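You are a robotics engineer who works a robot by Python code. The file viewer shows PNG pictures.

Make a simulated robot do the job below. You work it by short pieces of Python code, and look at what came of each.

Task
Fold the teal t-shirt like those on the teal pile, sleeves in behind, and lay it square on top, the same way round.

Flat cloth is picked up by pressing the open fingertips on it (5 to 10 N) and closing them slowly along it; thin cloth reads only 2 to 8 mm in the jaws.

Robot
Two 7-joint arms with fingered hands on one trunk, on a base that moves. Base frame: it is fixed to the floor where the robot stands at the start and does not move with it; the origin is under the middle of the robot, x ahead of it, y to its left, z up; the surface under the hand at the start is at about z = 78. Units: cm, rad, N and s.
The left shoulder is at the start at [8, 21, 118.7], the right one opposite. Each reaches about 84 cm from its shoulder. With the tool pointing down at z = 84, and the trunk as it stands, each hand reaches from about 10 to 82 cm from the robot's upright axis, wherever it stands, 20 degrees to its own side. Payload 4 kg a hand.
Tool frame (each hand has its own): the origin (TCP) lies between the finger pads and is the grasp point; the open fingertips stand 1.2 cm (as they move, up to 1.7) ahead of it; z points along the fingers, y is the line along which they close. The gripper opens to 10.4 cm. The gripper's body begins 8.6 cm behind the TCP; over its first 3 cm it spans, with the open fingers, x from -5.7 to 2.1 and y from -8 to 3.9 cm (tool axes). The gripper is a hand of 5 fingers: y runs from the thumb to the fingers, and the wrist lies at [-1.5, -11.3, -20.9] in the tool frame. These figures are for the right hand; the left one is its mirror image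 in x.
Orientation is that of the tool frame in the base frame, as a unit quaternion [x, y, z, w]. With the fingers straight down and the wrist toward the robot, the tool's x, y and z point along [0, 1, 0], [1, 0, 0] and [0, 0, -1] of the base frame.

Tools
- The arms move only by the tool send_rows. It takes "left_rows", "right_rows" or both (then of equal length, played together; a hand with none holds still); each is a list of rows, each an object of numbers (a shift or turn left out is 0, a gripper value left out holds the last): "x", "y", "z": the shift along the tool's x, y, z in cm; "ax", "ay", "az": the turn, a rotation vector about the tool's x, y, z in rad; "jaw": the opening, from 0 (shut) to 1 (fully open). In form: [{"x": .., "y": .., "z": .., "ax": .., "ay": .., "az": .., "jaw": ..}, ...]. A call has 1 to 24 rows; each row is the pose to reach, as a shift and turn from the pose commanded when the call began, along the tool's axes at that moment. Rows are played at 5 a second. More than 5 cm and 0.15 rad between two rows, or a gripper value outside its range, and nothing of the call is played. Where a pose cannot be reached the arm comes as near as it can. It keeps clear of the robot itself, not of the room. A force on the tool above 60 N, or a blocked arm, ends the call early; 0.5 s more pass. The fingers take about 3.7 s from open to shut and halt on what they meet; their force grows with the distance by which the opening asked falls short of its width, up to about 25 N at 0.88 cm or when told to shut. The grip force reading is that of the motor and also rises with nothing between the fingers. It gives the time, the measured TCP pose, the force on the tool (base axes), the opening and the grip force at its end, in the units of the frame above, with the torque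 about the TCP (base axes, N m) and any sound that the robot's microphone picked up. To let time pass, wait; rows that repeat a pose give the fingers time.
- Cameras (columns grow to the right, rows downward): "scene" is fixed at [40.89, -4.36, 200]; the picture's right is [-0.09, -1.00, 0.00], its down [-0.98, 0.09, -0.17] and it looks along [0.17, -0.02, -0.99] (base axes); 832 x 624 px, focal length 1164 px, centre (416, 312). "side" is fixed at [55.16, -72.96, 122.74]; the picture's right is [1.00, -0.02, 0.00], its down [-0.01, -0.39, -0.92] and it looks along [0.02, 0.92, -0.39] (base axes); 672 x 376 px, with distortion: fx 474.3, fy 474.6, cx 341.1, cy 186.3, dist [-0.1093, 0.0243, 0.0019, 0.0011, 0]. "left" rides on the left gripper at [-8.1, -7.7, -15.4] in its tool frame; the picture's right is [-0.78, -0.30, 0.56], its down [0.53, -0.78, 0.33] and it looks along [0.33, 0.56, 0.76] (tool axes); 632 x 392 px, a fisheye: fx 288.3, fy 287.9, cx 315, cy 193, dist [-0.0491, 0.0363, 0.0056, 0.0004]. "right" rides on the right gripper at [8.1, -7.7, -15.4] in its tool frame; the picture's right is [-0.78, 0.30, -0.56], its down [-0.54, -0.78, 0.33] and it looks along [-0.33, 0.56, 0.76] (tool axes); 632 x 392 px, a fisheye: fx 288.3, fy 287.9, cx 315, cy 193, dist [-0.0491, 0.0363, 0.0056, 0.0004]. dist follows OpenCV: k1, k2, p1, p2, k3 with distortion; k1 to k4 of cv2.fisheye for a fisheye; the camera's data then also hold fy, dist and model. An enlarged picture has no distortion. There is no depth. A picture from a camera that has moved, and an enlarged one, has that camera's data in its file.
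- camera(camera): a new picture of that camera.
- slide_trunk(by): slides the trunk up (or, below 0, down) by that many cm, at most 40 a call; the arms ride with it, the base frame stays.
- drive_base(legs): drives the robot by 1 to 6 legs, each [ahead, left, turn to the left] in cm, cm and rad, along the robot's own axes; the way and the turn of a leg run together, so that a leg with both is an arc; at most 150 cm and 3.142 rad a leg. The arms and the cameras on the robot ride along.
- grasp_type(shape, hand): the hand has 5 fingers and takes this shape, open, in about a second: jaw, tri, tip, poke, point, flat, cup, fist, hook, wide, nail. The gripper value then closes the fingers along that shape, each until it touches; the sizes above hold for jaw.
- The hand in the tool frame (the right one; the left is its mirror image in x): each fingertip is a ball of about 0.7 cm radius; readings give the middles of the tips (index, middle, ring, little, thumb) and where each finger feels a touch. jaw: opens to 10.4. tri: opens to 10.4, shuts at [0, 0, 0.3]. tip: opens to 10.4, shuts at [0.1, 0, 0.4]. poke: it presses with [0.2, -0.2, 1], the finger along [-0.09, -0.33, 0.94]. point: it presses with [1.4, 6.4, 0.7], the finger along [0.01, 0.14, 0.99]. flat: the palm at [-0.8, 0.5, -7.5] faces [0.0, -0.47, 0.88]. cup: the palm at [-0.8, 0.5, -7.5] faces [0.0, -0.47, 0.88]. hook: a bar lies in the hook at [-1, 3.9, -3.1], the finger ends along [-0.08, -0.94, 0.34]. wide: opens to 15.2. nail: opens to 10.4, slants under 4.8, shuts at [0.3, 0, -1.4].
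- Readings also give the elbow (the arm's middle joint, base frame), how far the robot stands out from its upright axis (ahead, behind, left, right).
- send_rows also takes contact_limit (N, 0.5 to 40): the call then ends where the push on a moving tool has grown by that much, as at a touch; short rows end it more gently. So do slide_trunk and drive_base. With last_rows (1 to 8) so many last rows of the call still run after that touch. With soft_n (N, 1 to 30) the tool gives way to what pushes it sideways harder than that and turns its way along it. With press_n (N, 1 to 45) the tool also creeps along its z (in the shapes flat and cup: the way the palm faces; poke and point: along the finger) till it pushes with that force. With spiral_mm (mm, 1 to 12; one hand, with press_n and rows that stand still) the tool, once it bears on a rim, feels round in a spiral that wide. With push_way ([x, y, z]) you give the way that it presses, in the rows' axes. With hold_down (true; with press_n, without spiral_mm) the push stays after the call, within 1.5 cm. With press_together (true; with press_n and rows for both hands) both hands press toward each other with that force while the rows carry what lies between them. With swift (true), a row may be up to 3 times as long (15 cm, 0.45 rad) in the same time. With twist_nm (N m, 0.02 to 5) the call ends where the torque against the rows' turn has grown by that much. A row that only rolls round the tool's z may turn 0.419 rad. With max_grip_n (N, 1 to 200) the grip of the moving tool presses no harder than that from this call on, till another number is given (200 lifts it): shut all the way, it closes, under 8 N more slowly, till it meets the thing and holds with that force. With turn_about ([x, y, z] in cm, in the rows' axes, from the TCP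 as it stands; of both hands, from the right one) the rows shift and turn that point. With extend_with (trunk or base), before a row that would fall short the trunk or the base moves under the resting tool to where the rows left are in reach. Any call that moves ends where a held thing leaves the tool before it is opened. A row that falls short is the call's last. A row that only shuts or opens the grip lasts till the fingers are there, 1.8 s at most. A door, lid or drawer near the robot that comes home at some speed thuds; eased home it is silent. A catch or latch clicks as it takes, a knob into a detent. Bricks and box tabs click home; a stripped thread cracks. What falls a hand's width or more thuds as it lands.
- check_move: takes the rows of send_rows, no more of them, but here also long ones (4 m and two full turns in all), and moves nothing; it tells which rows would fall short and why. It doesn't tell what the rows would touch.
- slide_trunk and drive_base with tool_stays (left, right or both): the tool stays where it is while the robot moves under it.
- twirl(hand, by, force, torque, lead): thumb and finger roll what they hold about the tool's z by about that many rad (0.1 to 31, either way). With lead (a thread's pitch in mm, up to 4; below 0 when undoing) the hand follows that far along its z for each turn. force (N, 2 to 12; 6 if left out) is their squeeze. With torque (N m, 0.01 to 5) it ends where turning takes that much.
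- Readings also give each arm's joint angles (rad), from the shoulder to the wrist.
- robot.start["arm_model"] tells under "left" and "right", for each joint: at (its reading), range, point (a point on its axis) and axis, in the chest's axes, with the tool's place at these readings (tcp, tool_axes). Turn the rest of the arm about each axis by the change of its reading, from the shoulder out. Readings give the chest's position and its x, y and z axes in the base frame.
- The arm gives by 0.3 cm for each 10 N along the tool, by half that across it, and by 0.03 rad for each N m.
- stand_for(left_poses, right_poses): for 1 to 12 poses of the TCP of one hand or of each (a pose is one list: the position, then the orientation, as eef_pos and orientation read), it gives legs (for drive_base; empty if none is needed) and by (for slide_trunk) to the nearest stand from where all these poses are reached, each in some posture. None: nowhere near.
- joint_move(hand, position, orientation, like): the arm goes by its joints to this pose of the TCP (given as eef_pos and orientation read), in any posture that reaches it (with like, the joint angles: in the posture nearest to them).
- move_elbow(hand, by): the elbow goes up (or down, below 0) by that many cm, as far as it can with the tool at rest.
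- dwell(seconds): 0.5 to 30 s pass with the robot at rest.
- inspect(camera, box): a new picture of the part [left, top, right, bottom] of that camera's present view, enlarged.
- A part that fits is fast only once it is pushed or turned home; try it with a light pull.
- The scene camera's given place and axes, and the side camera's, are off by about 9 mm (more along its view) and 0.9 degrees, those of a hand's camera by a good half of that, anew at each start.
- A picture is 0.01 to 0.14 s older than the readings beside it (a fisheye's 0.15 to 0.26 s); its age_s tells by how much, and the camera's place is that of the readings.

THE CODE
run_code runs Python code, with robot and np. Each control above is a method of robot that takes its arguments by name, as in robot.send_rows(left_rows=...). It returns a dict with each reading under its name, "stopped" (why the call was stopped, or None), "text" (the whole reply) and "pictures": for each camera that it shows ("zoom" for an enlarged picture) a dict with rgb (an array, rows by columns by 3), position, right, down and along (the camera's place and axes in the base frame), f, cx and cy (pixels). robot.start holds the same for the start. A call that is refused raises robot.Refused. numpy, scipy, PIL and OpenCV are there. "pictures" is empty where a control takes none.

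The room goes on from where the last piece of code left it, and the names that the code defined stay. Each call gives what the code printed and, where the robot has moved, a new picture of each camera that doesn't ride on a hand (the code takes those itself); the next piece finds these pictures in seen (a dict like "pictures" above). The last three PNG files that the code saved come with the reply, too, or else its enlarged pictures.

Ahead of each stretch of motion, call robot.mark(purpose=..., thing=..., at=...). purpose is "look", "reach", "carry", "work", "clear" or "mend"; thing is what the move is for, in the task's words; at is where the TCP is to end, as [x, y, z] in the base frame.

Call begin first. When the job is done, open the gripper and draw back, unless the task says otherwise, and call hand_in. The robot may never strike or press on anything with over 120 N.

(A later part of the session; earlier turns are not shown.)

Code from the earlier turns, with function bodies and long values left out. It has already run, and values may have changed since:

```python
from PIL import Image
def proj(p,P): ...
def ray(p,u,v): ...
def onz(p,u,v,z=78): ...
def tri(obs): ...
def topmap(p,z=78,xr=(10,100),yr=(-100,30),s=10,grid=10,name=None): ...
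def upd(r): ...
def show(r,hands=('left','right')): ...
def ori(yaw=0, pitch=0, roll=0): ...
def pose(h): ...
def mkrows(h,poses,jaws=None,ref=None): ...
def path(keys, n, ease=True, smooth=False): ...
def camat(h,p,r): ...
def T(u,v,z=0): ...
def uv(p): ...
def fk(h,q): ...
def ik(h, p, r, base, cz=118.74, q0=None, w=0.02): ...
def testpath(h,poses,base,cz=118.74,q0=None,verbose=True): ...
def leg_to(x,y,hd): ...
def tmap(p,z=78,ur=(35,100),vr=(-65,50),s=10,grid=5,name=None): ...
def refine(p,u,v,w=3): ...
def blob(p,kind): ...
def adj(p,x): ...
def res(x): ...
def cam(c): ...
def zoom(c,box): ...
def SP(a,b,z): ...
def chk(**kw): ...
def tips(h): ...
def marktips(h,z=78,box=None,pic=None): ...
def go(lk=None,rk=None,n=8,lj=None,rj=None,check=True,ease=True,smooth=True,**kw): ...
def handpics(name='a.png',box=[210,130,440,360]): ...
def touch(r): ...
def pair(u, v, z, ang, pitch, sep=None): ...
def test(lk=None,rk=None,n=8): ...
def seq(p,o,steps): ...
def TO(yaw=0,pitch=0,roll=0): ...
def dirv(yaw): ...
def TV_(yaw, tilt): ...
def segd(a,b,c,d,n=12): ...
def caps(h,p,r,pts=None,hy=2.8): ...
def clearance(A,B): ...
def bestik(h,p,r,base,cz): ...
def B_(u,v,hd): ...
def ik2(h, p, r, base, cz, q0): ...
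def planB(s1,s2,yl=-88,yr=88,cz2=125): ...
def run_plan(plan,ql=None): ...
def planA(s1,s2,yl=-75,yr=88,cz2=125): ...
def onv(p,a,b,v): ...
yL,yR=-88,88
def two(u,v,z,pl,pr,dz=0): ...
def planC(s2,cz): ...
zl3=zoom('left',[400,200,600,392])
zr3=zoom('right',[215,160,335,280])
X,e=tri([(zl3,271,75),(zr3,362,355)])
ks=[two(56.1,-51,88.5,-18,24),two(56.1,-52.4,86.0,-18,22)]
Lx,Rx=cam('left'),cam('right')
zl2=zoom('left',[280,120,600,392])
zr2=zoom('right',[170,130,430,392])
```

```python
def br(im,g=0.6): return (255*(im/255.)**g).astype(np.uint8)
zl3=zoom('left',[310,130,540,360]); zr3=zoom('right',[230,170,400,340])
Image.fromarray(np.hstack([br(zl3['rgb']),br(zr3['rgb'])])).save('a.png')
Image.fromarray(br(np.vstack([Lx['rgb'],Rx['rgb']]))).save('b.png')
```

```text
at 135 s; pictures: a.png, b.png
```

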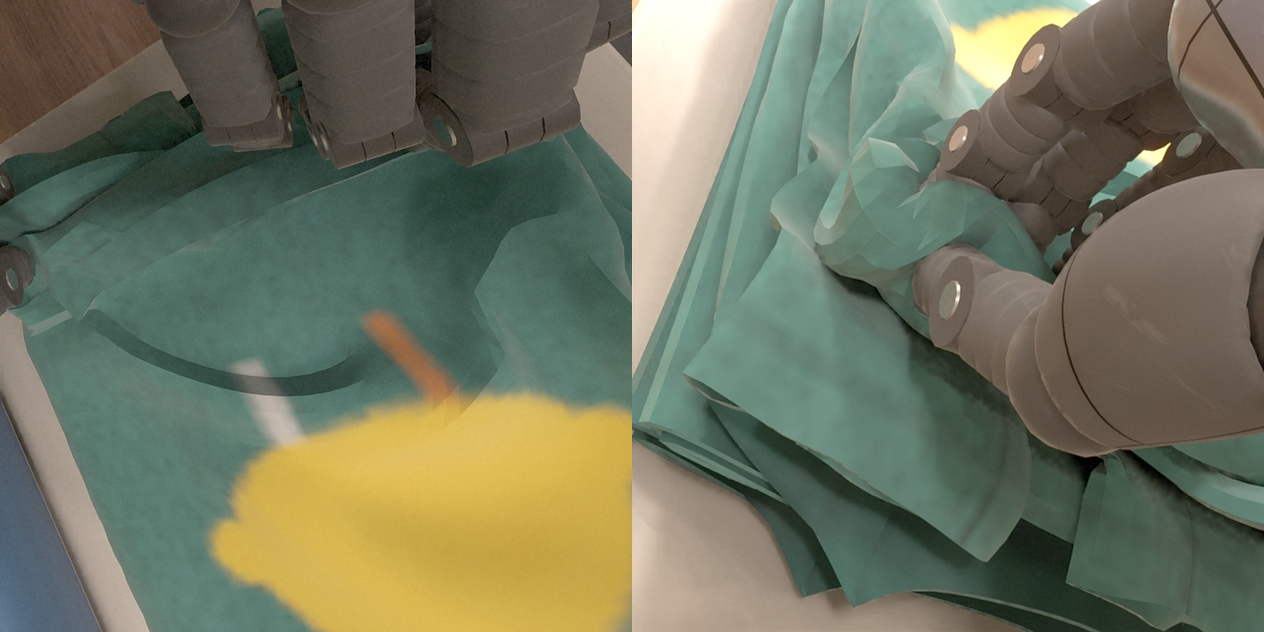

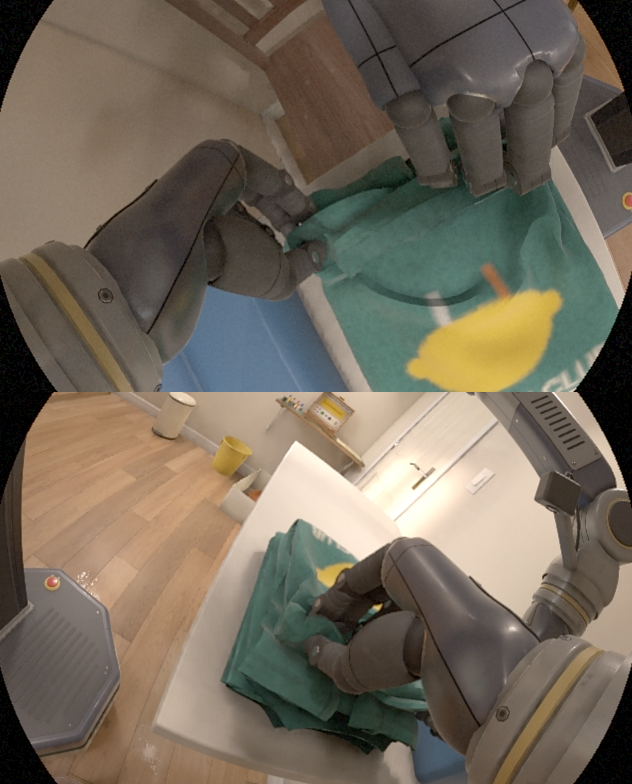

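```python
robot.mark(purpose='clear',thing='teal t-shirt on the pile',at=two(56.1,-52.2,86.3,0,0)[0][0].tolist())
n=10; js=list(np.linspace(0.09,0.72,n+1)[1:])
P=[two(56.1,-52.4+0.3*i/n,86.0+0.45*min(1,i/4),-18*(1-i/n),22*(1-i/n)) for i in range(1,n+1)]
lr=mkrows('left',[p[0] for p in P],js); rr=mkrows('right',[p[1] for p in P],js)
if chk(left_rows=lr,right_rows=rr):
    r=upd(robot.send_rows(left_rows=lr,right_rows=rr)); show(r)
Lx,Rx=cam('left'),cam('right')
zl3=zoom('left',[260,130,520,390]); zr3=zoom('right',[200,150,420,370])
Image.fromarray(np.hstack([br(zl3['rgb']),br(zr3['rgb'])])).save('a.png')
print([uv(t).round(1).tolist() for t in tips('left')],[uv(t).round(1).tolist() for t in tips('right')])
```

```text
every row is in reach
left fingertips at the last pose, as now bent (base frame): [[40.6, -71.5, 86.1], [42.2, -72.1, 86.2], [44.0, -72.1, 86.5], [45.2, -72.8, 87.7], [41.5, -70.2, 86.4]]
right fingertips at the last pose, as now bent (base frame): [[28.2, -64.3, 86.0], [29.7, -65.2, 86.1], [31.1, -66.0, 86.4], [32.6, -66.4, 87.6], [28.2, -65.8, 86.3]]
t 137.8 stopped None base [-6.02, -42.84, -0.438] chest z 128.5
  left [41.53, -70.7, 86.5] F [-0.5, 1.0, -0.6] w 7.38 grip 0.1 elbow [34.3, -32.9, 111.5]
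  right [28.38, -65.59, 86.49] F [2.0, 0.4, -0.9] w 7.34 grip 0.1 elbow [-0.3, -90.8, 114.6]
[[62.8, -56.6, 86.2], [64.5, -56.5, 86.1], [66.2, -56.6, 86.5], [67.5, -56.5, 87.8], [63.0, -47.7, 86.3]] [[48.7, -47.5, 86.1], [50.4, -47.5, 86.2], [52.0, -47.6, 86.4], [53.5, -47.8, 87.9], [48.9, -56.4, 86.2]]
at 138 s; pictures: scene, side, a.png
```

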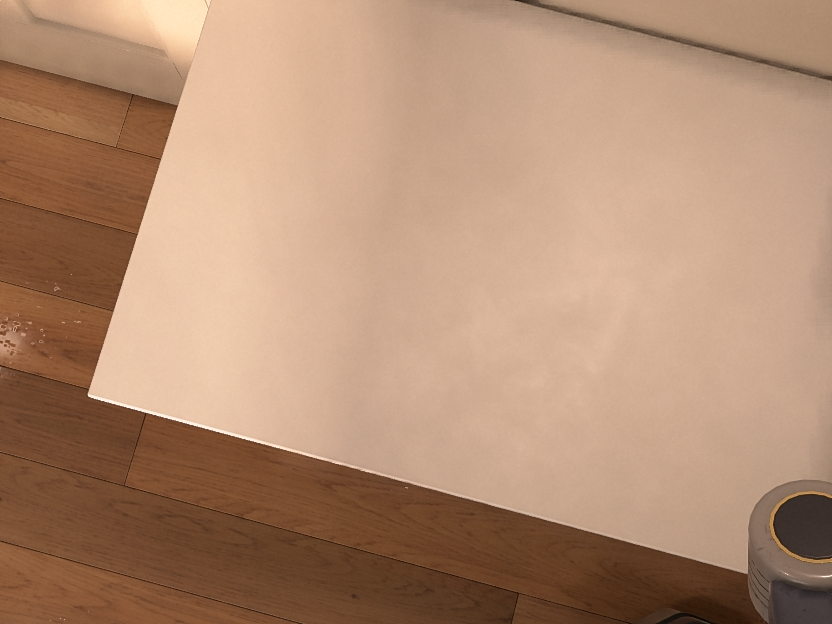

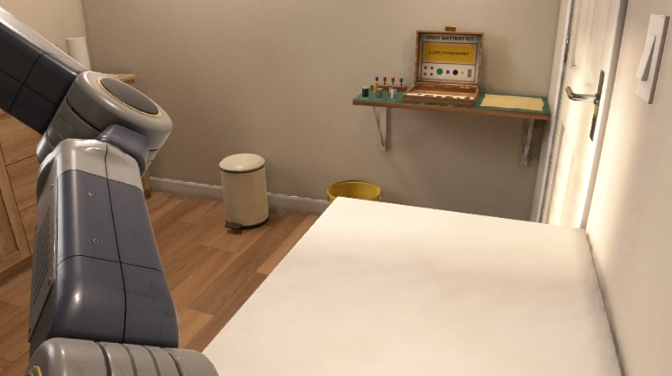

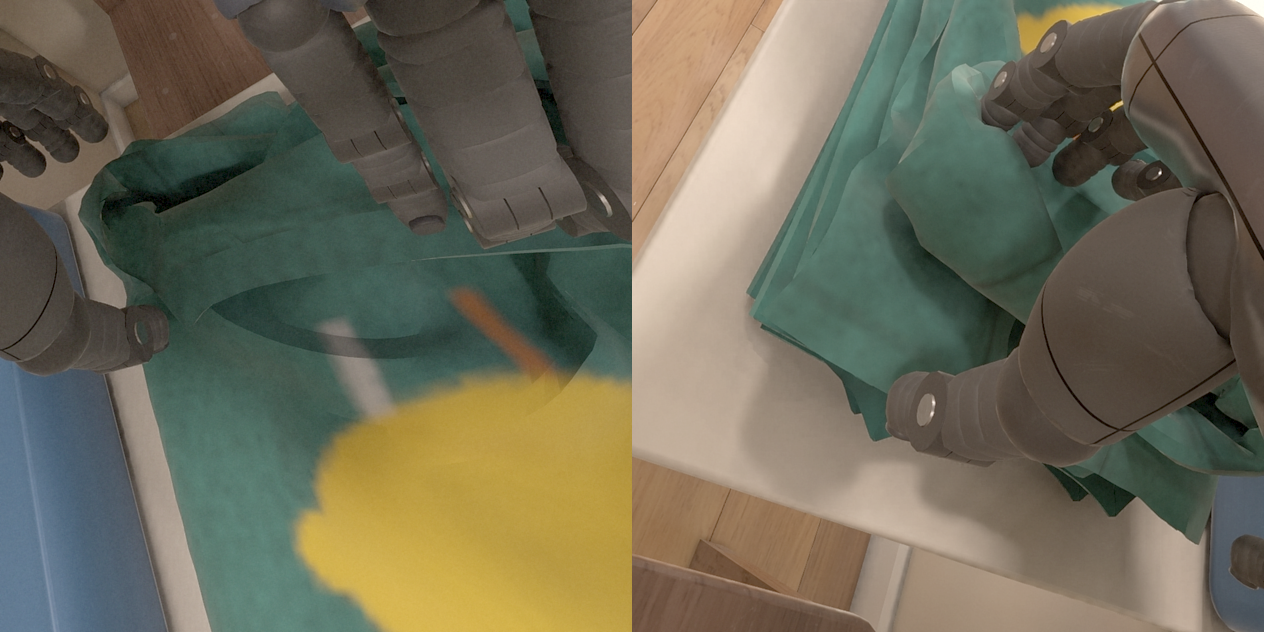

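```python
zl4=zoom('left',[290,110,600,392]); 
Image.fromarray(br(tmap(zl4,85.5,ur=(42,70),vr=(-60,-36),s=30,grid=2))).save('a.png')
Image.fromarray(br(np.vstack([Lx['rgb'],Rx['rgb']]))).save('b.png')
print(uv(zl4['position']),uv(zr3['position']))
Image.fromarray(br(zl4['rgb'])).save('c.png')
```

```text
[ 54.81748554 -44.94783147 101.74163695] [ 40.23423486 -59.0863949  102.31489623]
at 138 s; pictures: a.png, b.png, c.png
```

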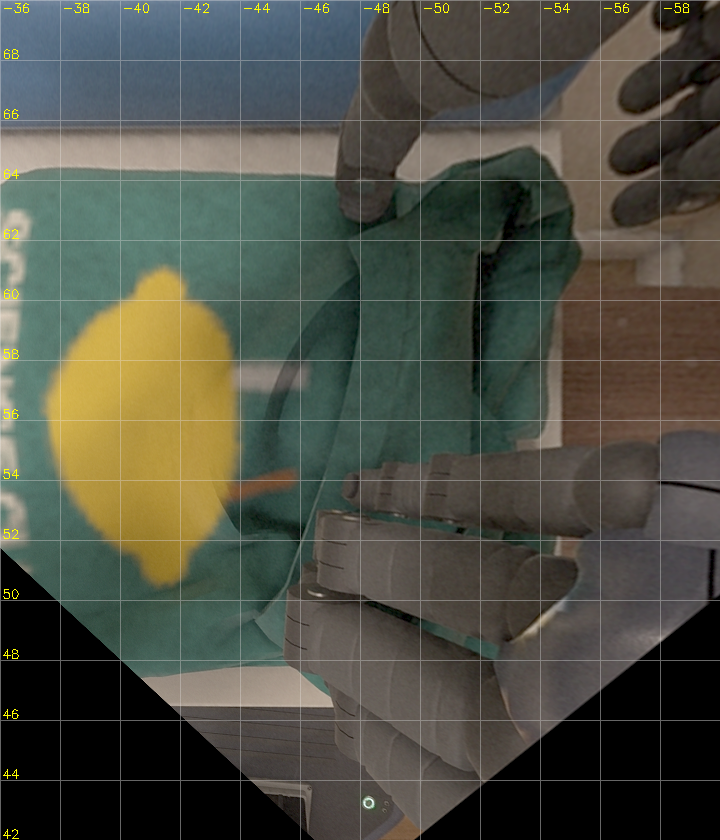

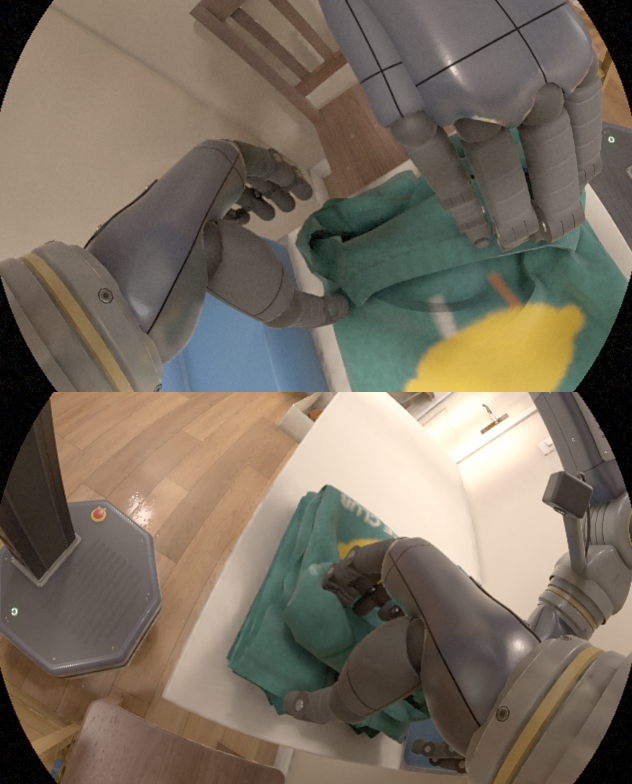

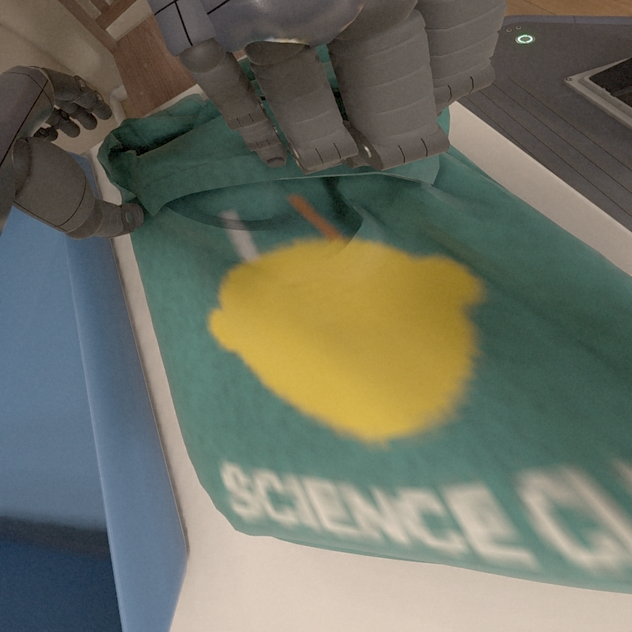

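```python
for n,o in {'white top':[(zl2,218,198),(zl4,228,211)],'orange top':[(zl2,274,176),(zl4,294,197)],'lemon far tip':[(zl2,197,283),(zl4,209,323)],'lemon near tip':[(zl2,417,240),(zl4,485,288)],'white foot':[(zl2,236,236),(zl4,248,259)],'S':[(zl2,222,380),(zl4,225,465)]}.items():
    X,e=tri(o); print(n,uv(X).round(1),e)
X,e=tri([(zl4,435,184),(zr3,331,66)]); print('near collar tip?',uv(X).round(1),e)
zr4=zoom('right',[270,140,370,240]); Image.fromarray(br(zr4['rgb'],0.8)).save('a.png')
```

```text
white top [ 57.5 -46.3  85.3] [0.05, 0.05]
orange top [ 54.  -45.9  83.6] [0.04, 0.04]
lemon far tip [ 62.  -41.2  83.1] [0.12, 0.12]
lemon near tip [ 50.  -40.5  83.4] [0.01, 0.01]
white foot [ 57.8 -43.8  84.7] [0.04, 0.04]
S [ 63.1 -36.5  84.5] [0.05, 0.05]
near collar tip? [ 48.4 -44.2  83.7] [0.31, 0.31]
at 138 s; pictures: a.png
```

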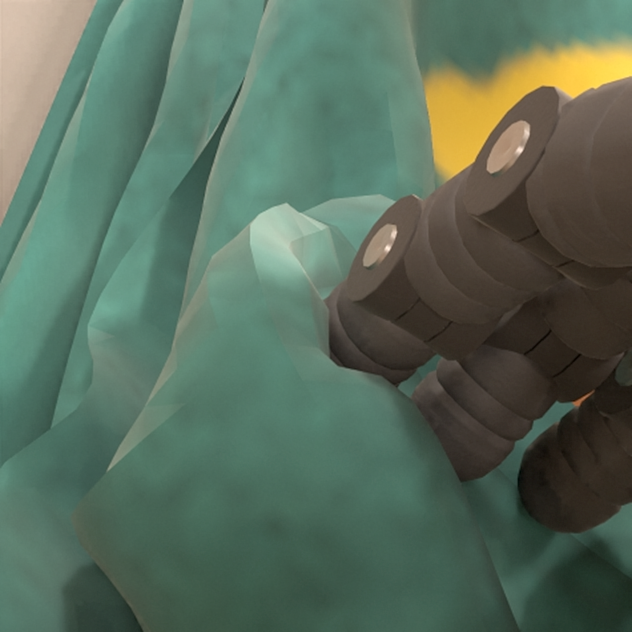

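```python
robot.mark(purpose='work',thing='teal t-shirt: brush the collar flat',at=T(50,-48.5,89).tolist())
lk=[(T(63.2,-52.1,88.3),TO(yL,2)),(T(62.8,-51,89.6),TO(yL,7))]
rk=[(T(49.1,-52,88.6),TO(yR,-2)),(T(49.8,-48.5,89.6),TO(yR,-7))]
r=go(lk,rk,n=8,lj=[0.72,0.72,0.72,0.77,0.82,0.87,0.92,0.92],rj=[0.72,0.72,0.72,0.77,0.82,0.87,0.92,0.92])
zl5=zoom('left',[280,140,532,392]); zr5=zoom('right',[190,150,420,380])
Image.fromarray(np.hstack([br(zl5['rgb']),br(zr5['rgb'],0.8)])).save('a.png')
Image.fromarray(np.hstack([br(tmap(p,85,ur=(42,68),vr=(-60,-36),s=26,grid=2)) for p in(zl5,zr5)])).save('b.png')
print([uv(t).round(1).tolist() for t in tips('left')],[uv(t).round(1).tolist() for t in tips('right')])
```

```text
t 139.8 stopped None base [-6.02, -42.84, -0.438] chest z 128.47
  left [41.57, -69.35, 89.65] F [0.4, 1.8, -1.9] w 9.68 grip 0.0 elbow [34.0, -29.4, 110.2]
  right [30.27, -62.56, 89.53] F [-0.4, -0.3, -0.6] w 9.48 grip 0.1 elbow [5.7, -89.9, 117.9]
[[62.3, -56.5, 89.9], [64.1, -56.4, 89.9], [65.8, -56.4, 90.3], [67.3, -56.0, 92.2], [62.6, -45.5, 88.7]] [[49.4, -43.0, 88.4], [51.2, -43.2, 88.5], [52.8, -43.0, 88.7], [54.4, -43.0, 90.6], [49.7, -54.0, 89.9]]
at 140 s; pictures: scene, side, a.png, b.png
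```

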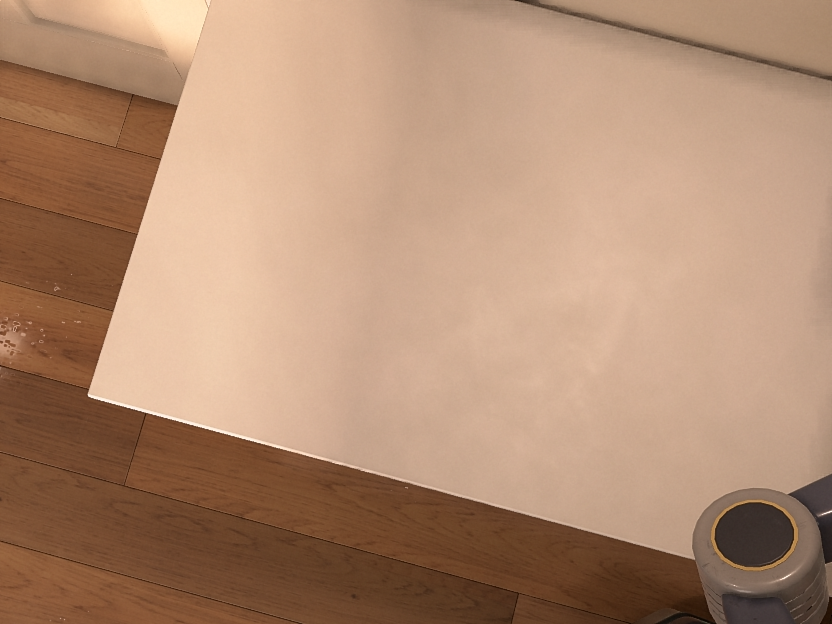

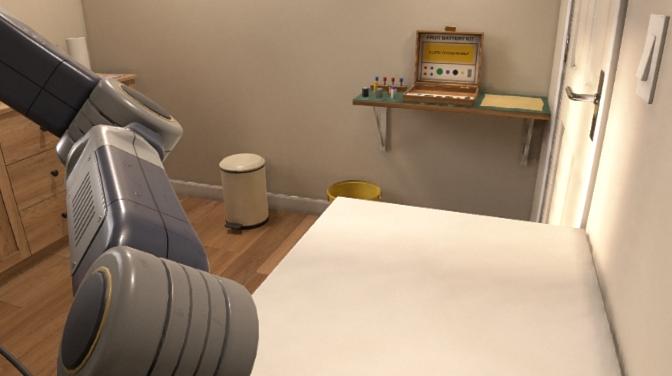

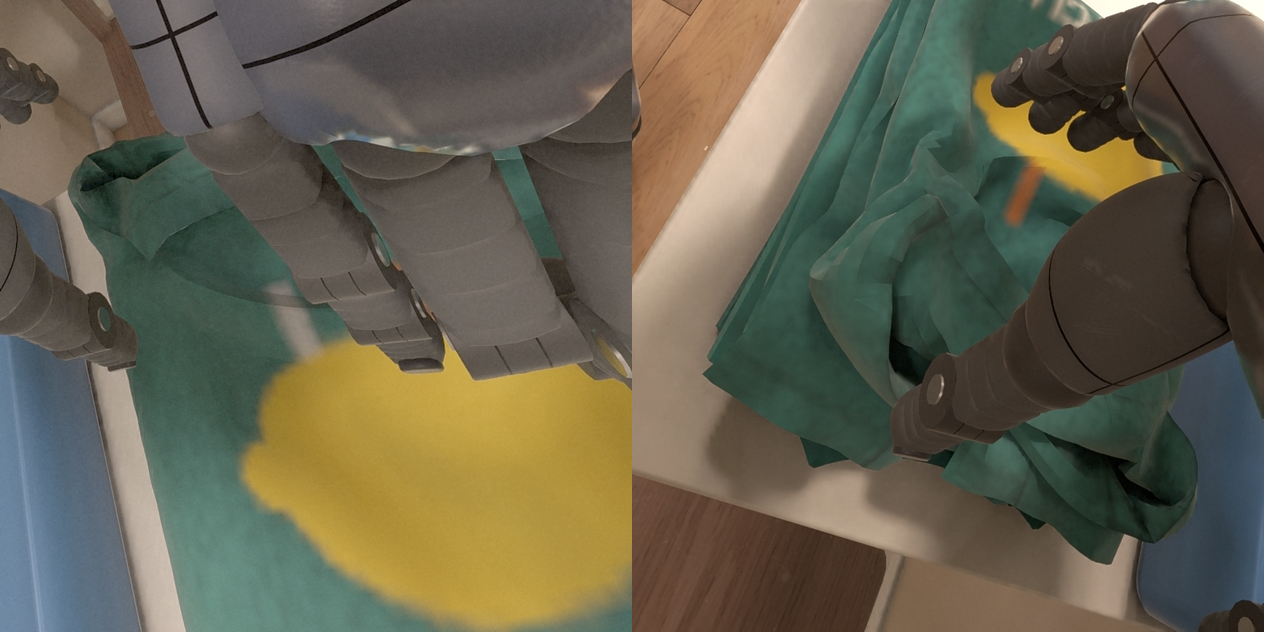

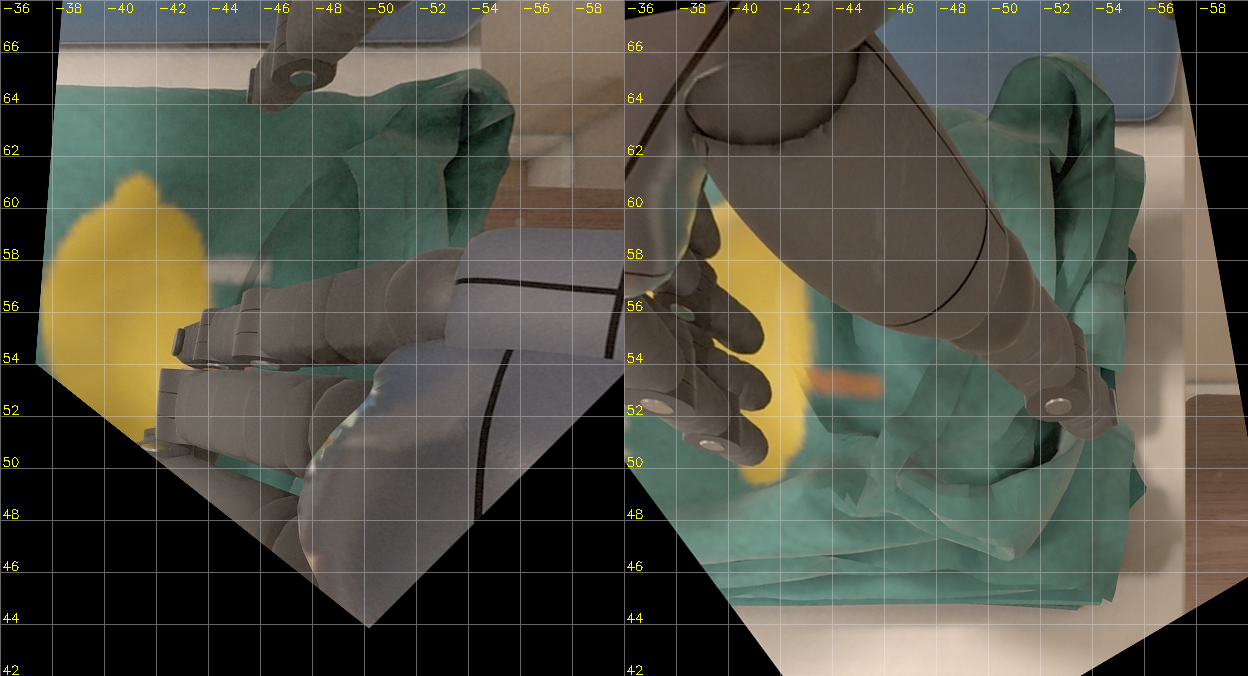

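```python
robot.mark(purpose='work',thing='teal t-shirt: brush the collar flat',at=T(50,-63,86.2).tolist())
lk=[(T(62.4,-51.3,87.2),TO(yL,7)),(T(62.3,-52.2,86.1),TO(yL,7)),(T(62.3,-58,86.1),TO(yL,7))]
rk=[(T(49.9,-48.3,87.3),TO(yR,-7)),(T(49.9,-49.2,86.25),TO(yR,-7)),(T(49.9,-56,86.25),TO(yR,-7))]
r=go(lk,rk,n=14)
zl5=zoom('left',[280,140,532,392]); zr5=zoom('right',[170,90,430,350])
Image.fromarray(np.hstack([br(zl5['rgb']),br(zr5['rgb'],0.8)])).save('a.png')
Image.fromarray(np.hstack([br(tmap(p,85,ur=(42,68),vr=(-60,-36),s=26,grid=2)) for p in(zl5,zr5)])).save('b.png')
print([uv(t).round(1).tolist() for t in tips('left')],[uv(t).round(1).tolist() for t in tips('right')])
```

```text
t 143.0 stopped None base [-6.02, -42.84, -0.438] chest z 128.43
  left [38.68, -75.9, 86.09] F [2.8, 2.7, -1.0] w 9.68 grip 0.0 elbow [32.7, -35.6, 110.4]
  right [27.68, -69.77, 86.21] F [2.6, 2.3, -0.2] w 9.48 grip 0.0 elbow [-0.2, -91.7, 116.5]
[[61.9, -63.6, 86.3], [63.6, -63.6, 86.3], [65.3, -63.5, 86.7], [66.8, -63.1, 88.6], [62.1, -52.6, 85.1]] [[49.4, -50.7, 85.1], [51.3, -50.9, 85.3], [52.9, -50.7, 85.5], [54.5, -50.7, 87.4], [49.7, -61.7, 86.6]]
at 143 s; pictures: scene, side, a.png, b.png
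```

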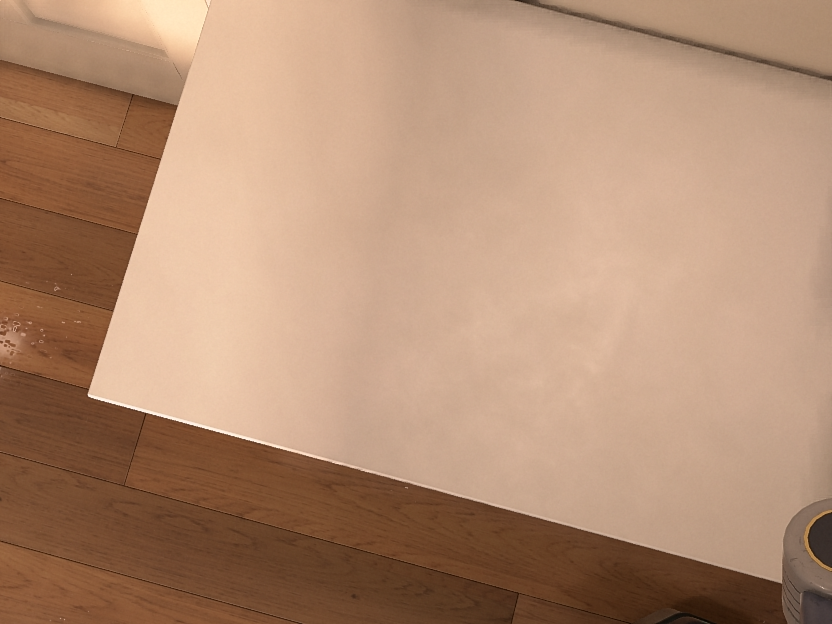

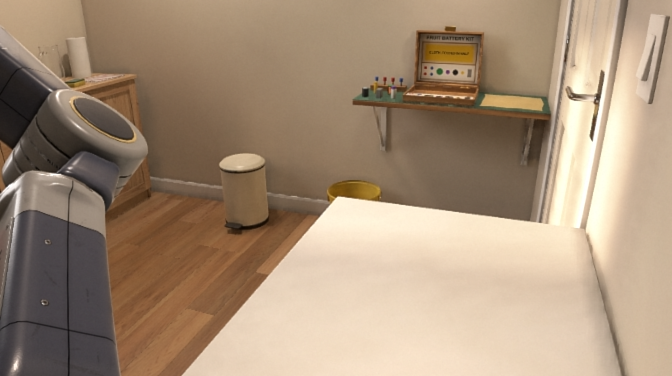

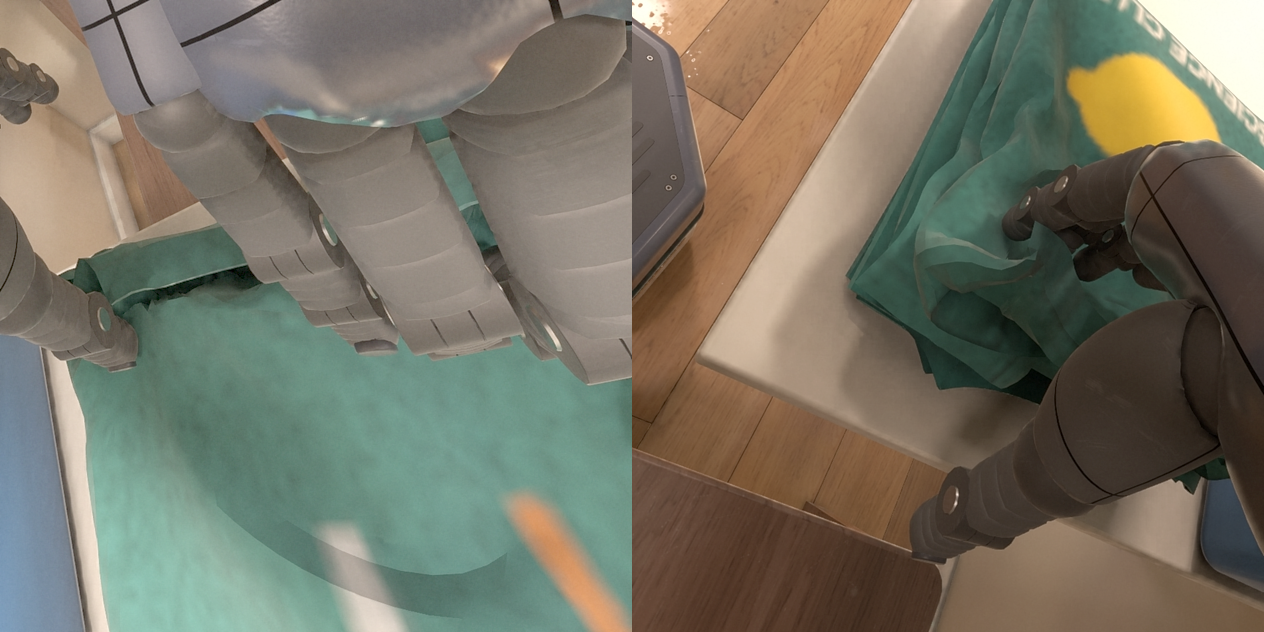

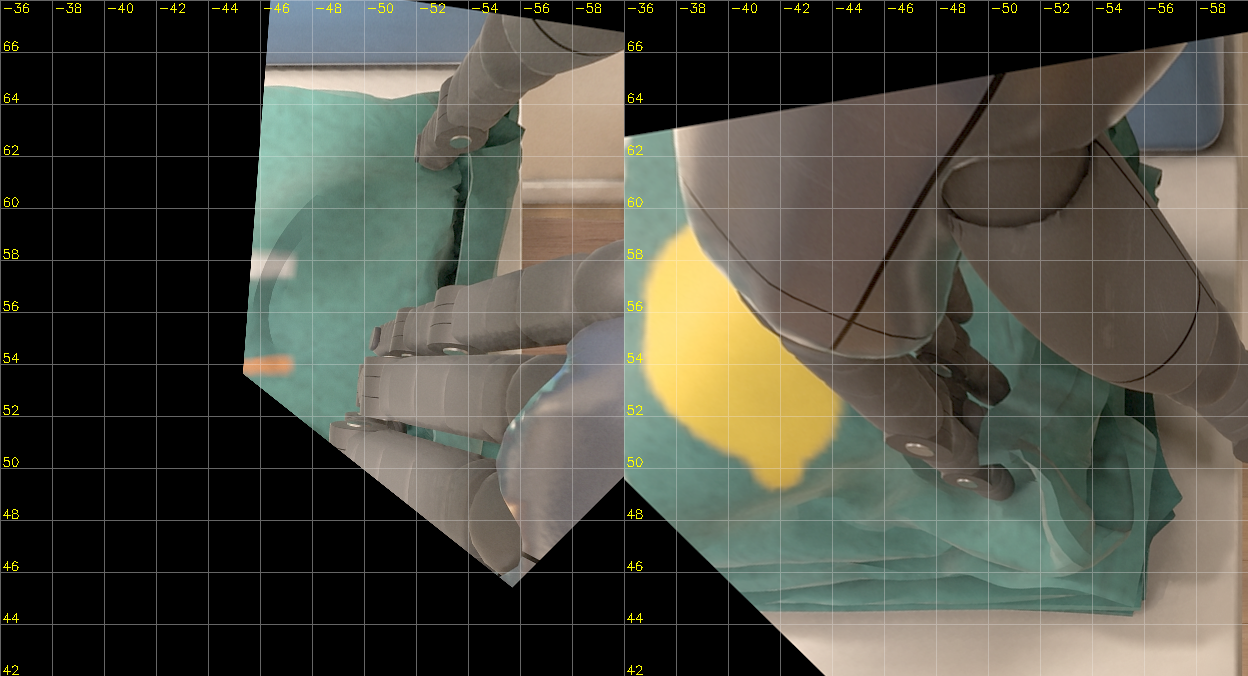

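```python
Lx,Rx=cam('left'),cam('right')
Image.fromarray(br(np.vstack([Lx['rgb'],Rx['rgb']]),0.8)).save('a.png')
zr6=zoom('right',[250,60,420,230]); Image.fromarray(br(zr6['rgb'],0.9)).save('b.png')
Image.fromarray(br(tmap(Rx,85,ur=(42,68),vr=(-60,-28),s=26,grid=2),0.9)).save('c.png'); print(uv(Rx['position']))
```

```text
[ 41.1476486  -61.40801302 102.80840708]
at 143 s; pictures: a.png, b.png, c.png
```

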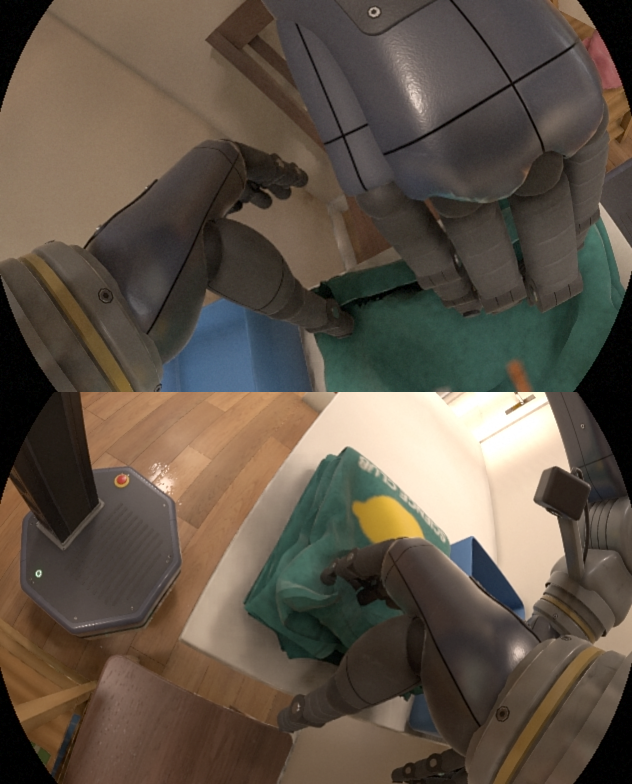

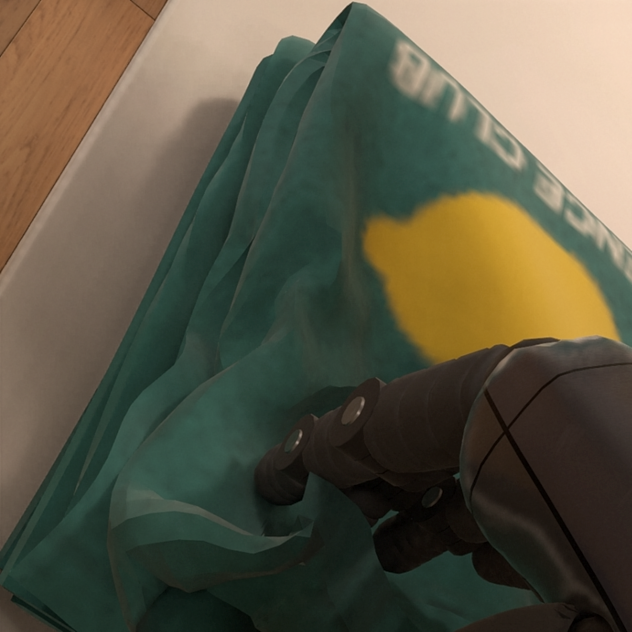

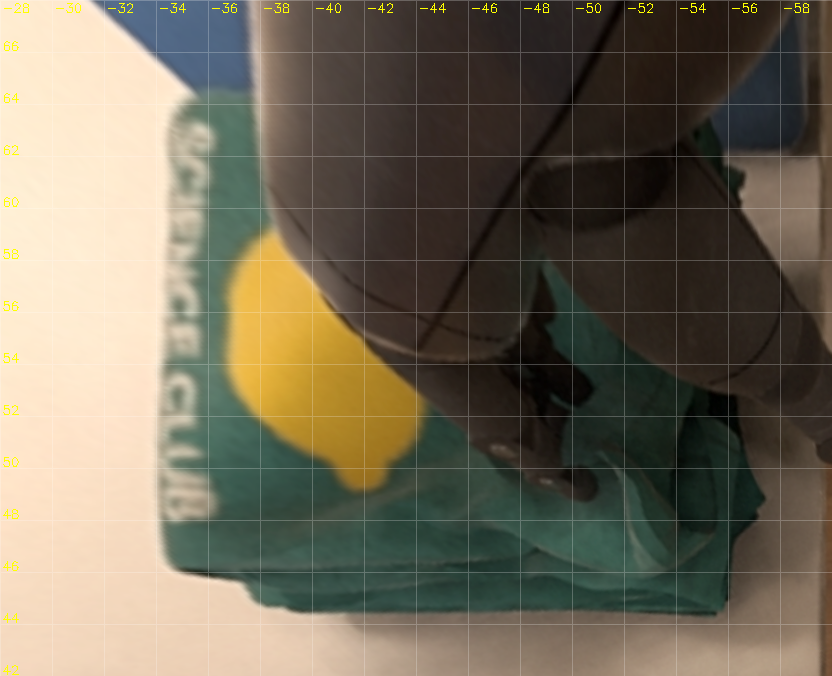

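```python
lk=[(T(62.3,-62,86.0),TO(yL,7)),(T(62.3,-65,85.8),TO(yL,7))]
rk=[(T(49.9,-61,86.1),TO(yR,-7)),(T(49.9,-65,85.8),TO(yR,-7))]
r=go(lk,rk,n=11)
robot.mark(purpose='clear',thing='teal t-shirt on the pile',at=T(49.5,-55,97).tolist())
lk=[(T(62.8,-65.5,89),TO(yL,5)),(T(64,-57,96),TO(yL,-3))]
rk=[(T(49.5,-65.5,89),TO(yR,-5)),(T(48,-58,95),TO(yR,0))]
r=go(lk,rk,n=10)
Lx,Rx=cam('left'),cam('right')
Image.fromarray(br(np.vstack([Lx['rgb'],Rx['rgb']]),0.8)).save('a.png')
zr6=zoom('right',[170,110,410,350]); zl6=zoom('left',[300,170,522,392]); Image.fromarray(np.hstack([br(zl6['rgb'],0.7),br(zr6['rgb'],0.9)])).save('b.png')
Image.fromarray(np.hstack([br(tmap(p,84.3,ur=(42,68),vr=(-62,-30),s=20,grid=2),0.8) for p in(Lx,Rx)])).save('c.png'); print(uv(Lx['position']),uv(Rx['position']))
```

```text
t 146.2 stopped None base [-6.02, -42.84, -0.438] chest z 128.52
  left [36.3, -82.41, 85.73] F [3.0, 1.2, -2.2] w 9.68 grip 0.1 elbow [30.3, -42.7, 112.5]
  right [24.69, -78.13, 85.81] F [2.0, 2.5, -0.9] w 9.48 grip 0.0 elbow [-5.41, -92.9, 117.1]
t 148.8 stopped None base [-6.02, -42.84, -0.438] chest z 128.57
  left [40.57, -75.31, 96.0] F [1.7, 1.5, -0.2] w 9.68 grip 0.0 elbow [36.3, -36.9, 117.2]
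  right [25.22, -70.96, 95.02] F [0.7, 0.3, -0.1] w 9.48 grip 0.1 elbow [-5.21, -93.8, 119.8]
[ 55.49147147 -50.38464432 111.59886122] [ 39.14547321 -65.21952952 110.87484098]
at 149 s; pictures: scene, side, a.png, b.png, c.png
```

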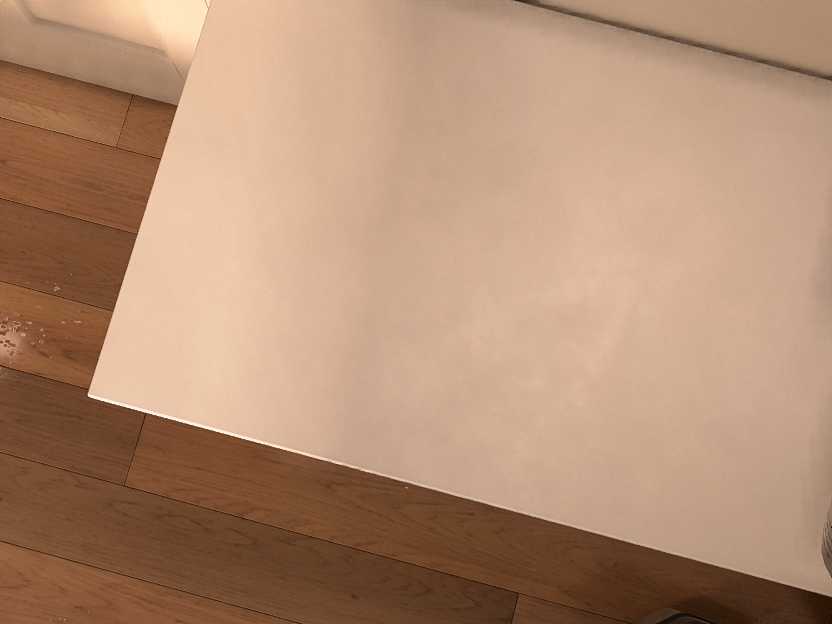

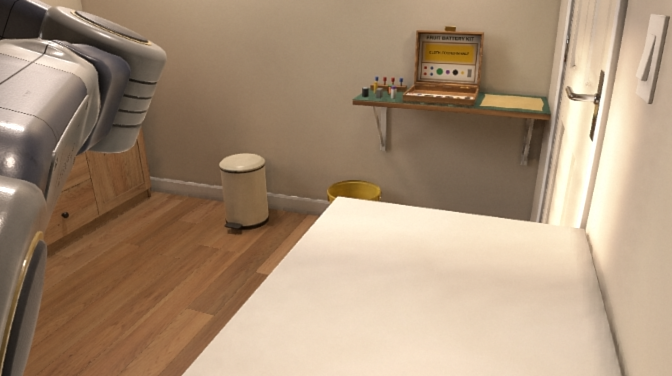

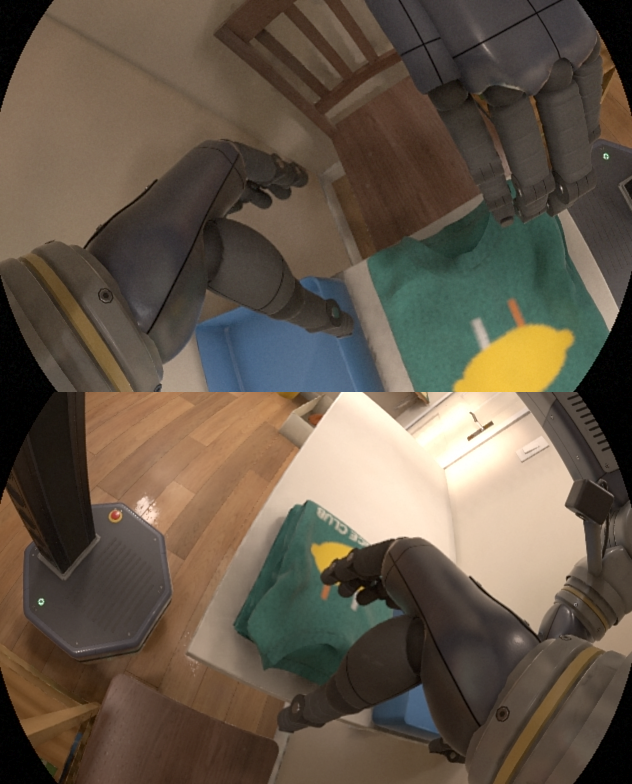

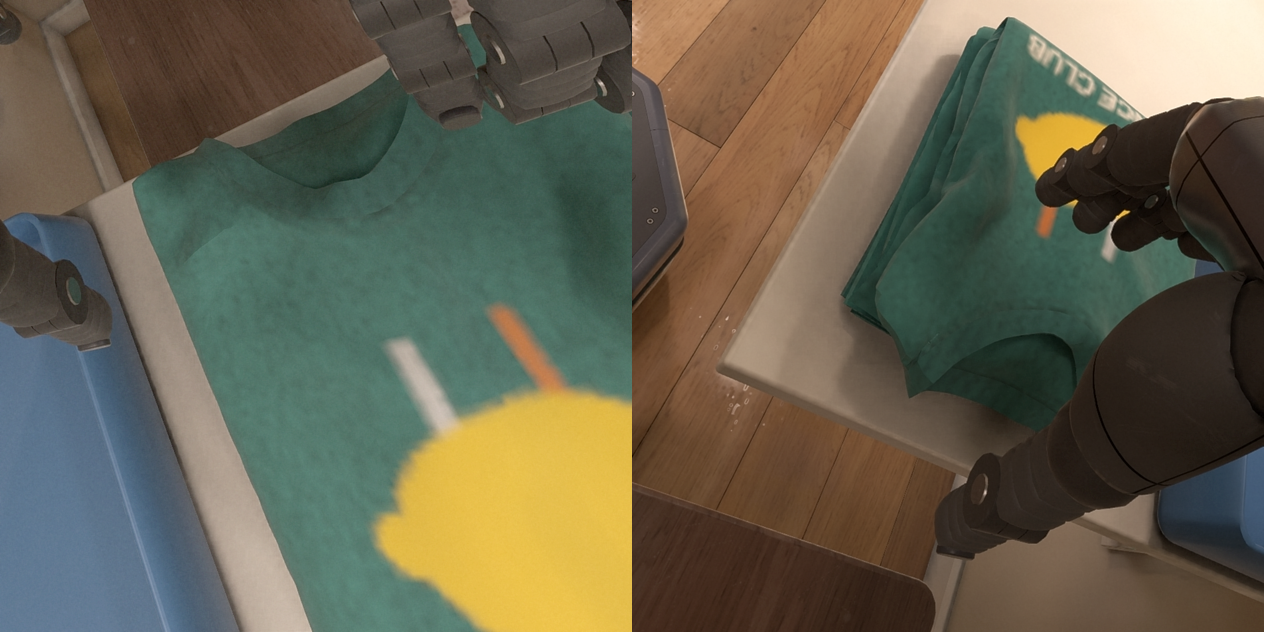

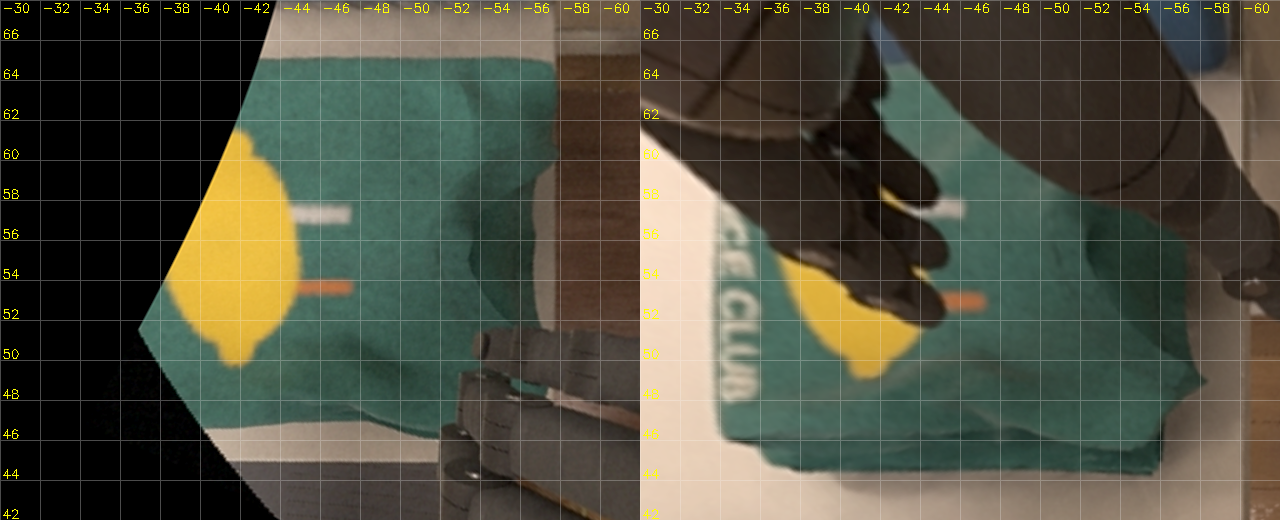

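```python
robot.mark(purpose='reach',thing='teal t-shirt: fold end, to square it on the pile',at=T(62,-39,94).tolist())
r=go([(T(62,-39,94),TO(yL,5))],None,n=8,lj=0.6)
Lx=cam('left'); zl7=zoom('left',[300,90,560,350]); Image.fromarray(br(zl7['rgb'],0.8)).save('a.png')
Image.fromarray(np.hstack([br(tmap(zl7,z,ur=(42,68),vr=(-62,-28),s=19,grid=2),0.8) for z in(81.5,84.3)])).save('c.png'); print(uv(Lx['position']))
```

```text
t 151.5 stopped None base [-6.02, -42.84, -0.438] chest z 128.59
  left [44.99, -57.86, 93.93] F [0.0, 0.7, -0.5] w 6.2 grip 0.0 elbow [34.0, -20.5, 111.4]
  right [25.25, -70.89, 95.02] F [0.5, -0.2, -0.6] w 9.48 grip 0.1 elbow [-5.21, -93.8, 119.8]
[ 53.57106742 -30.42644775 108.40856845]
at 152 s; pictures: scene, side, a.png, c.png
```

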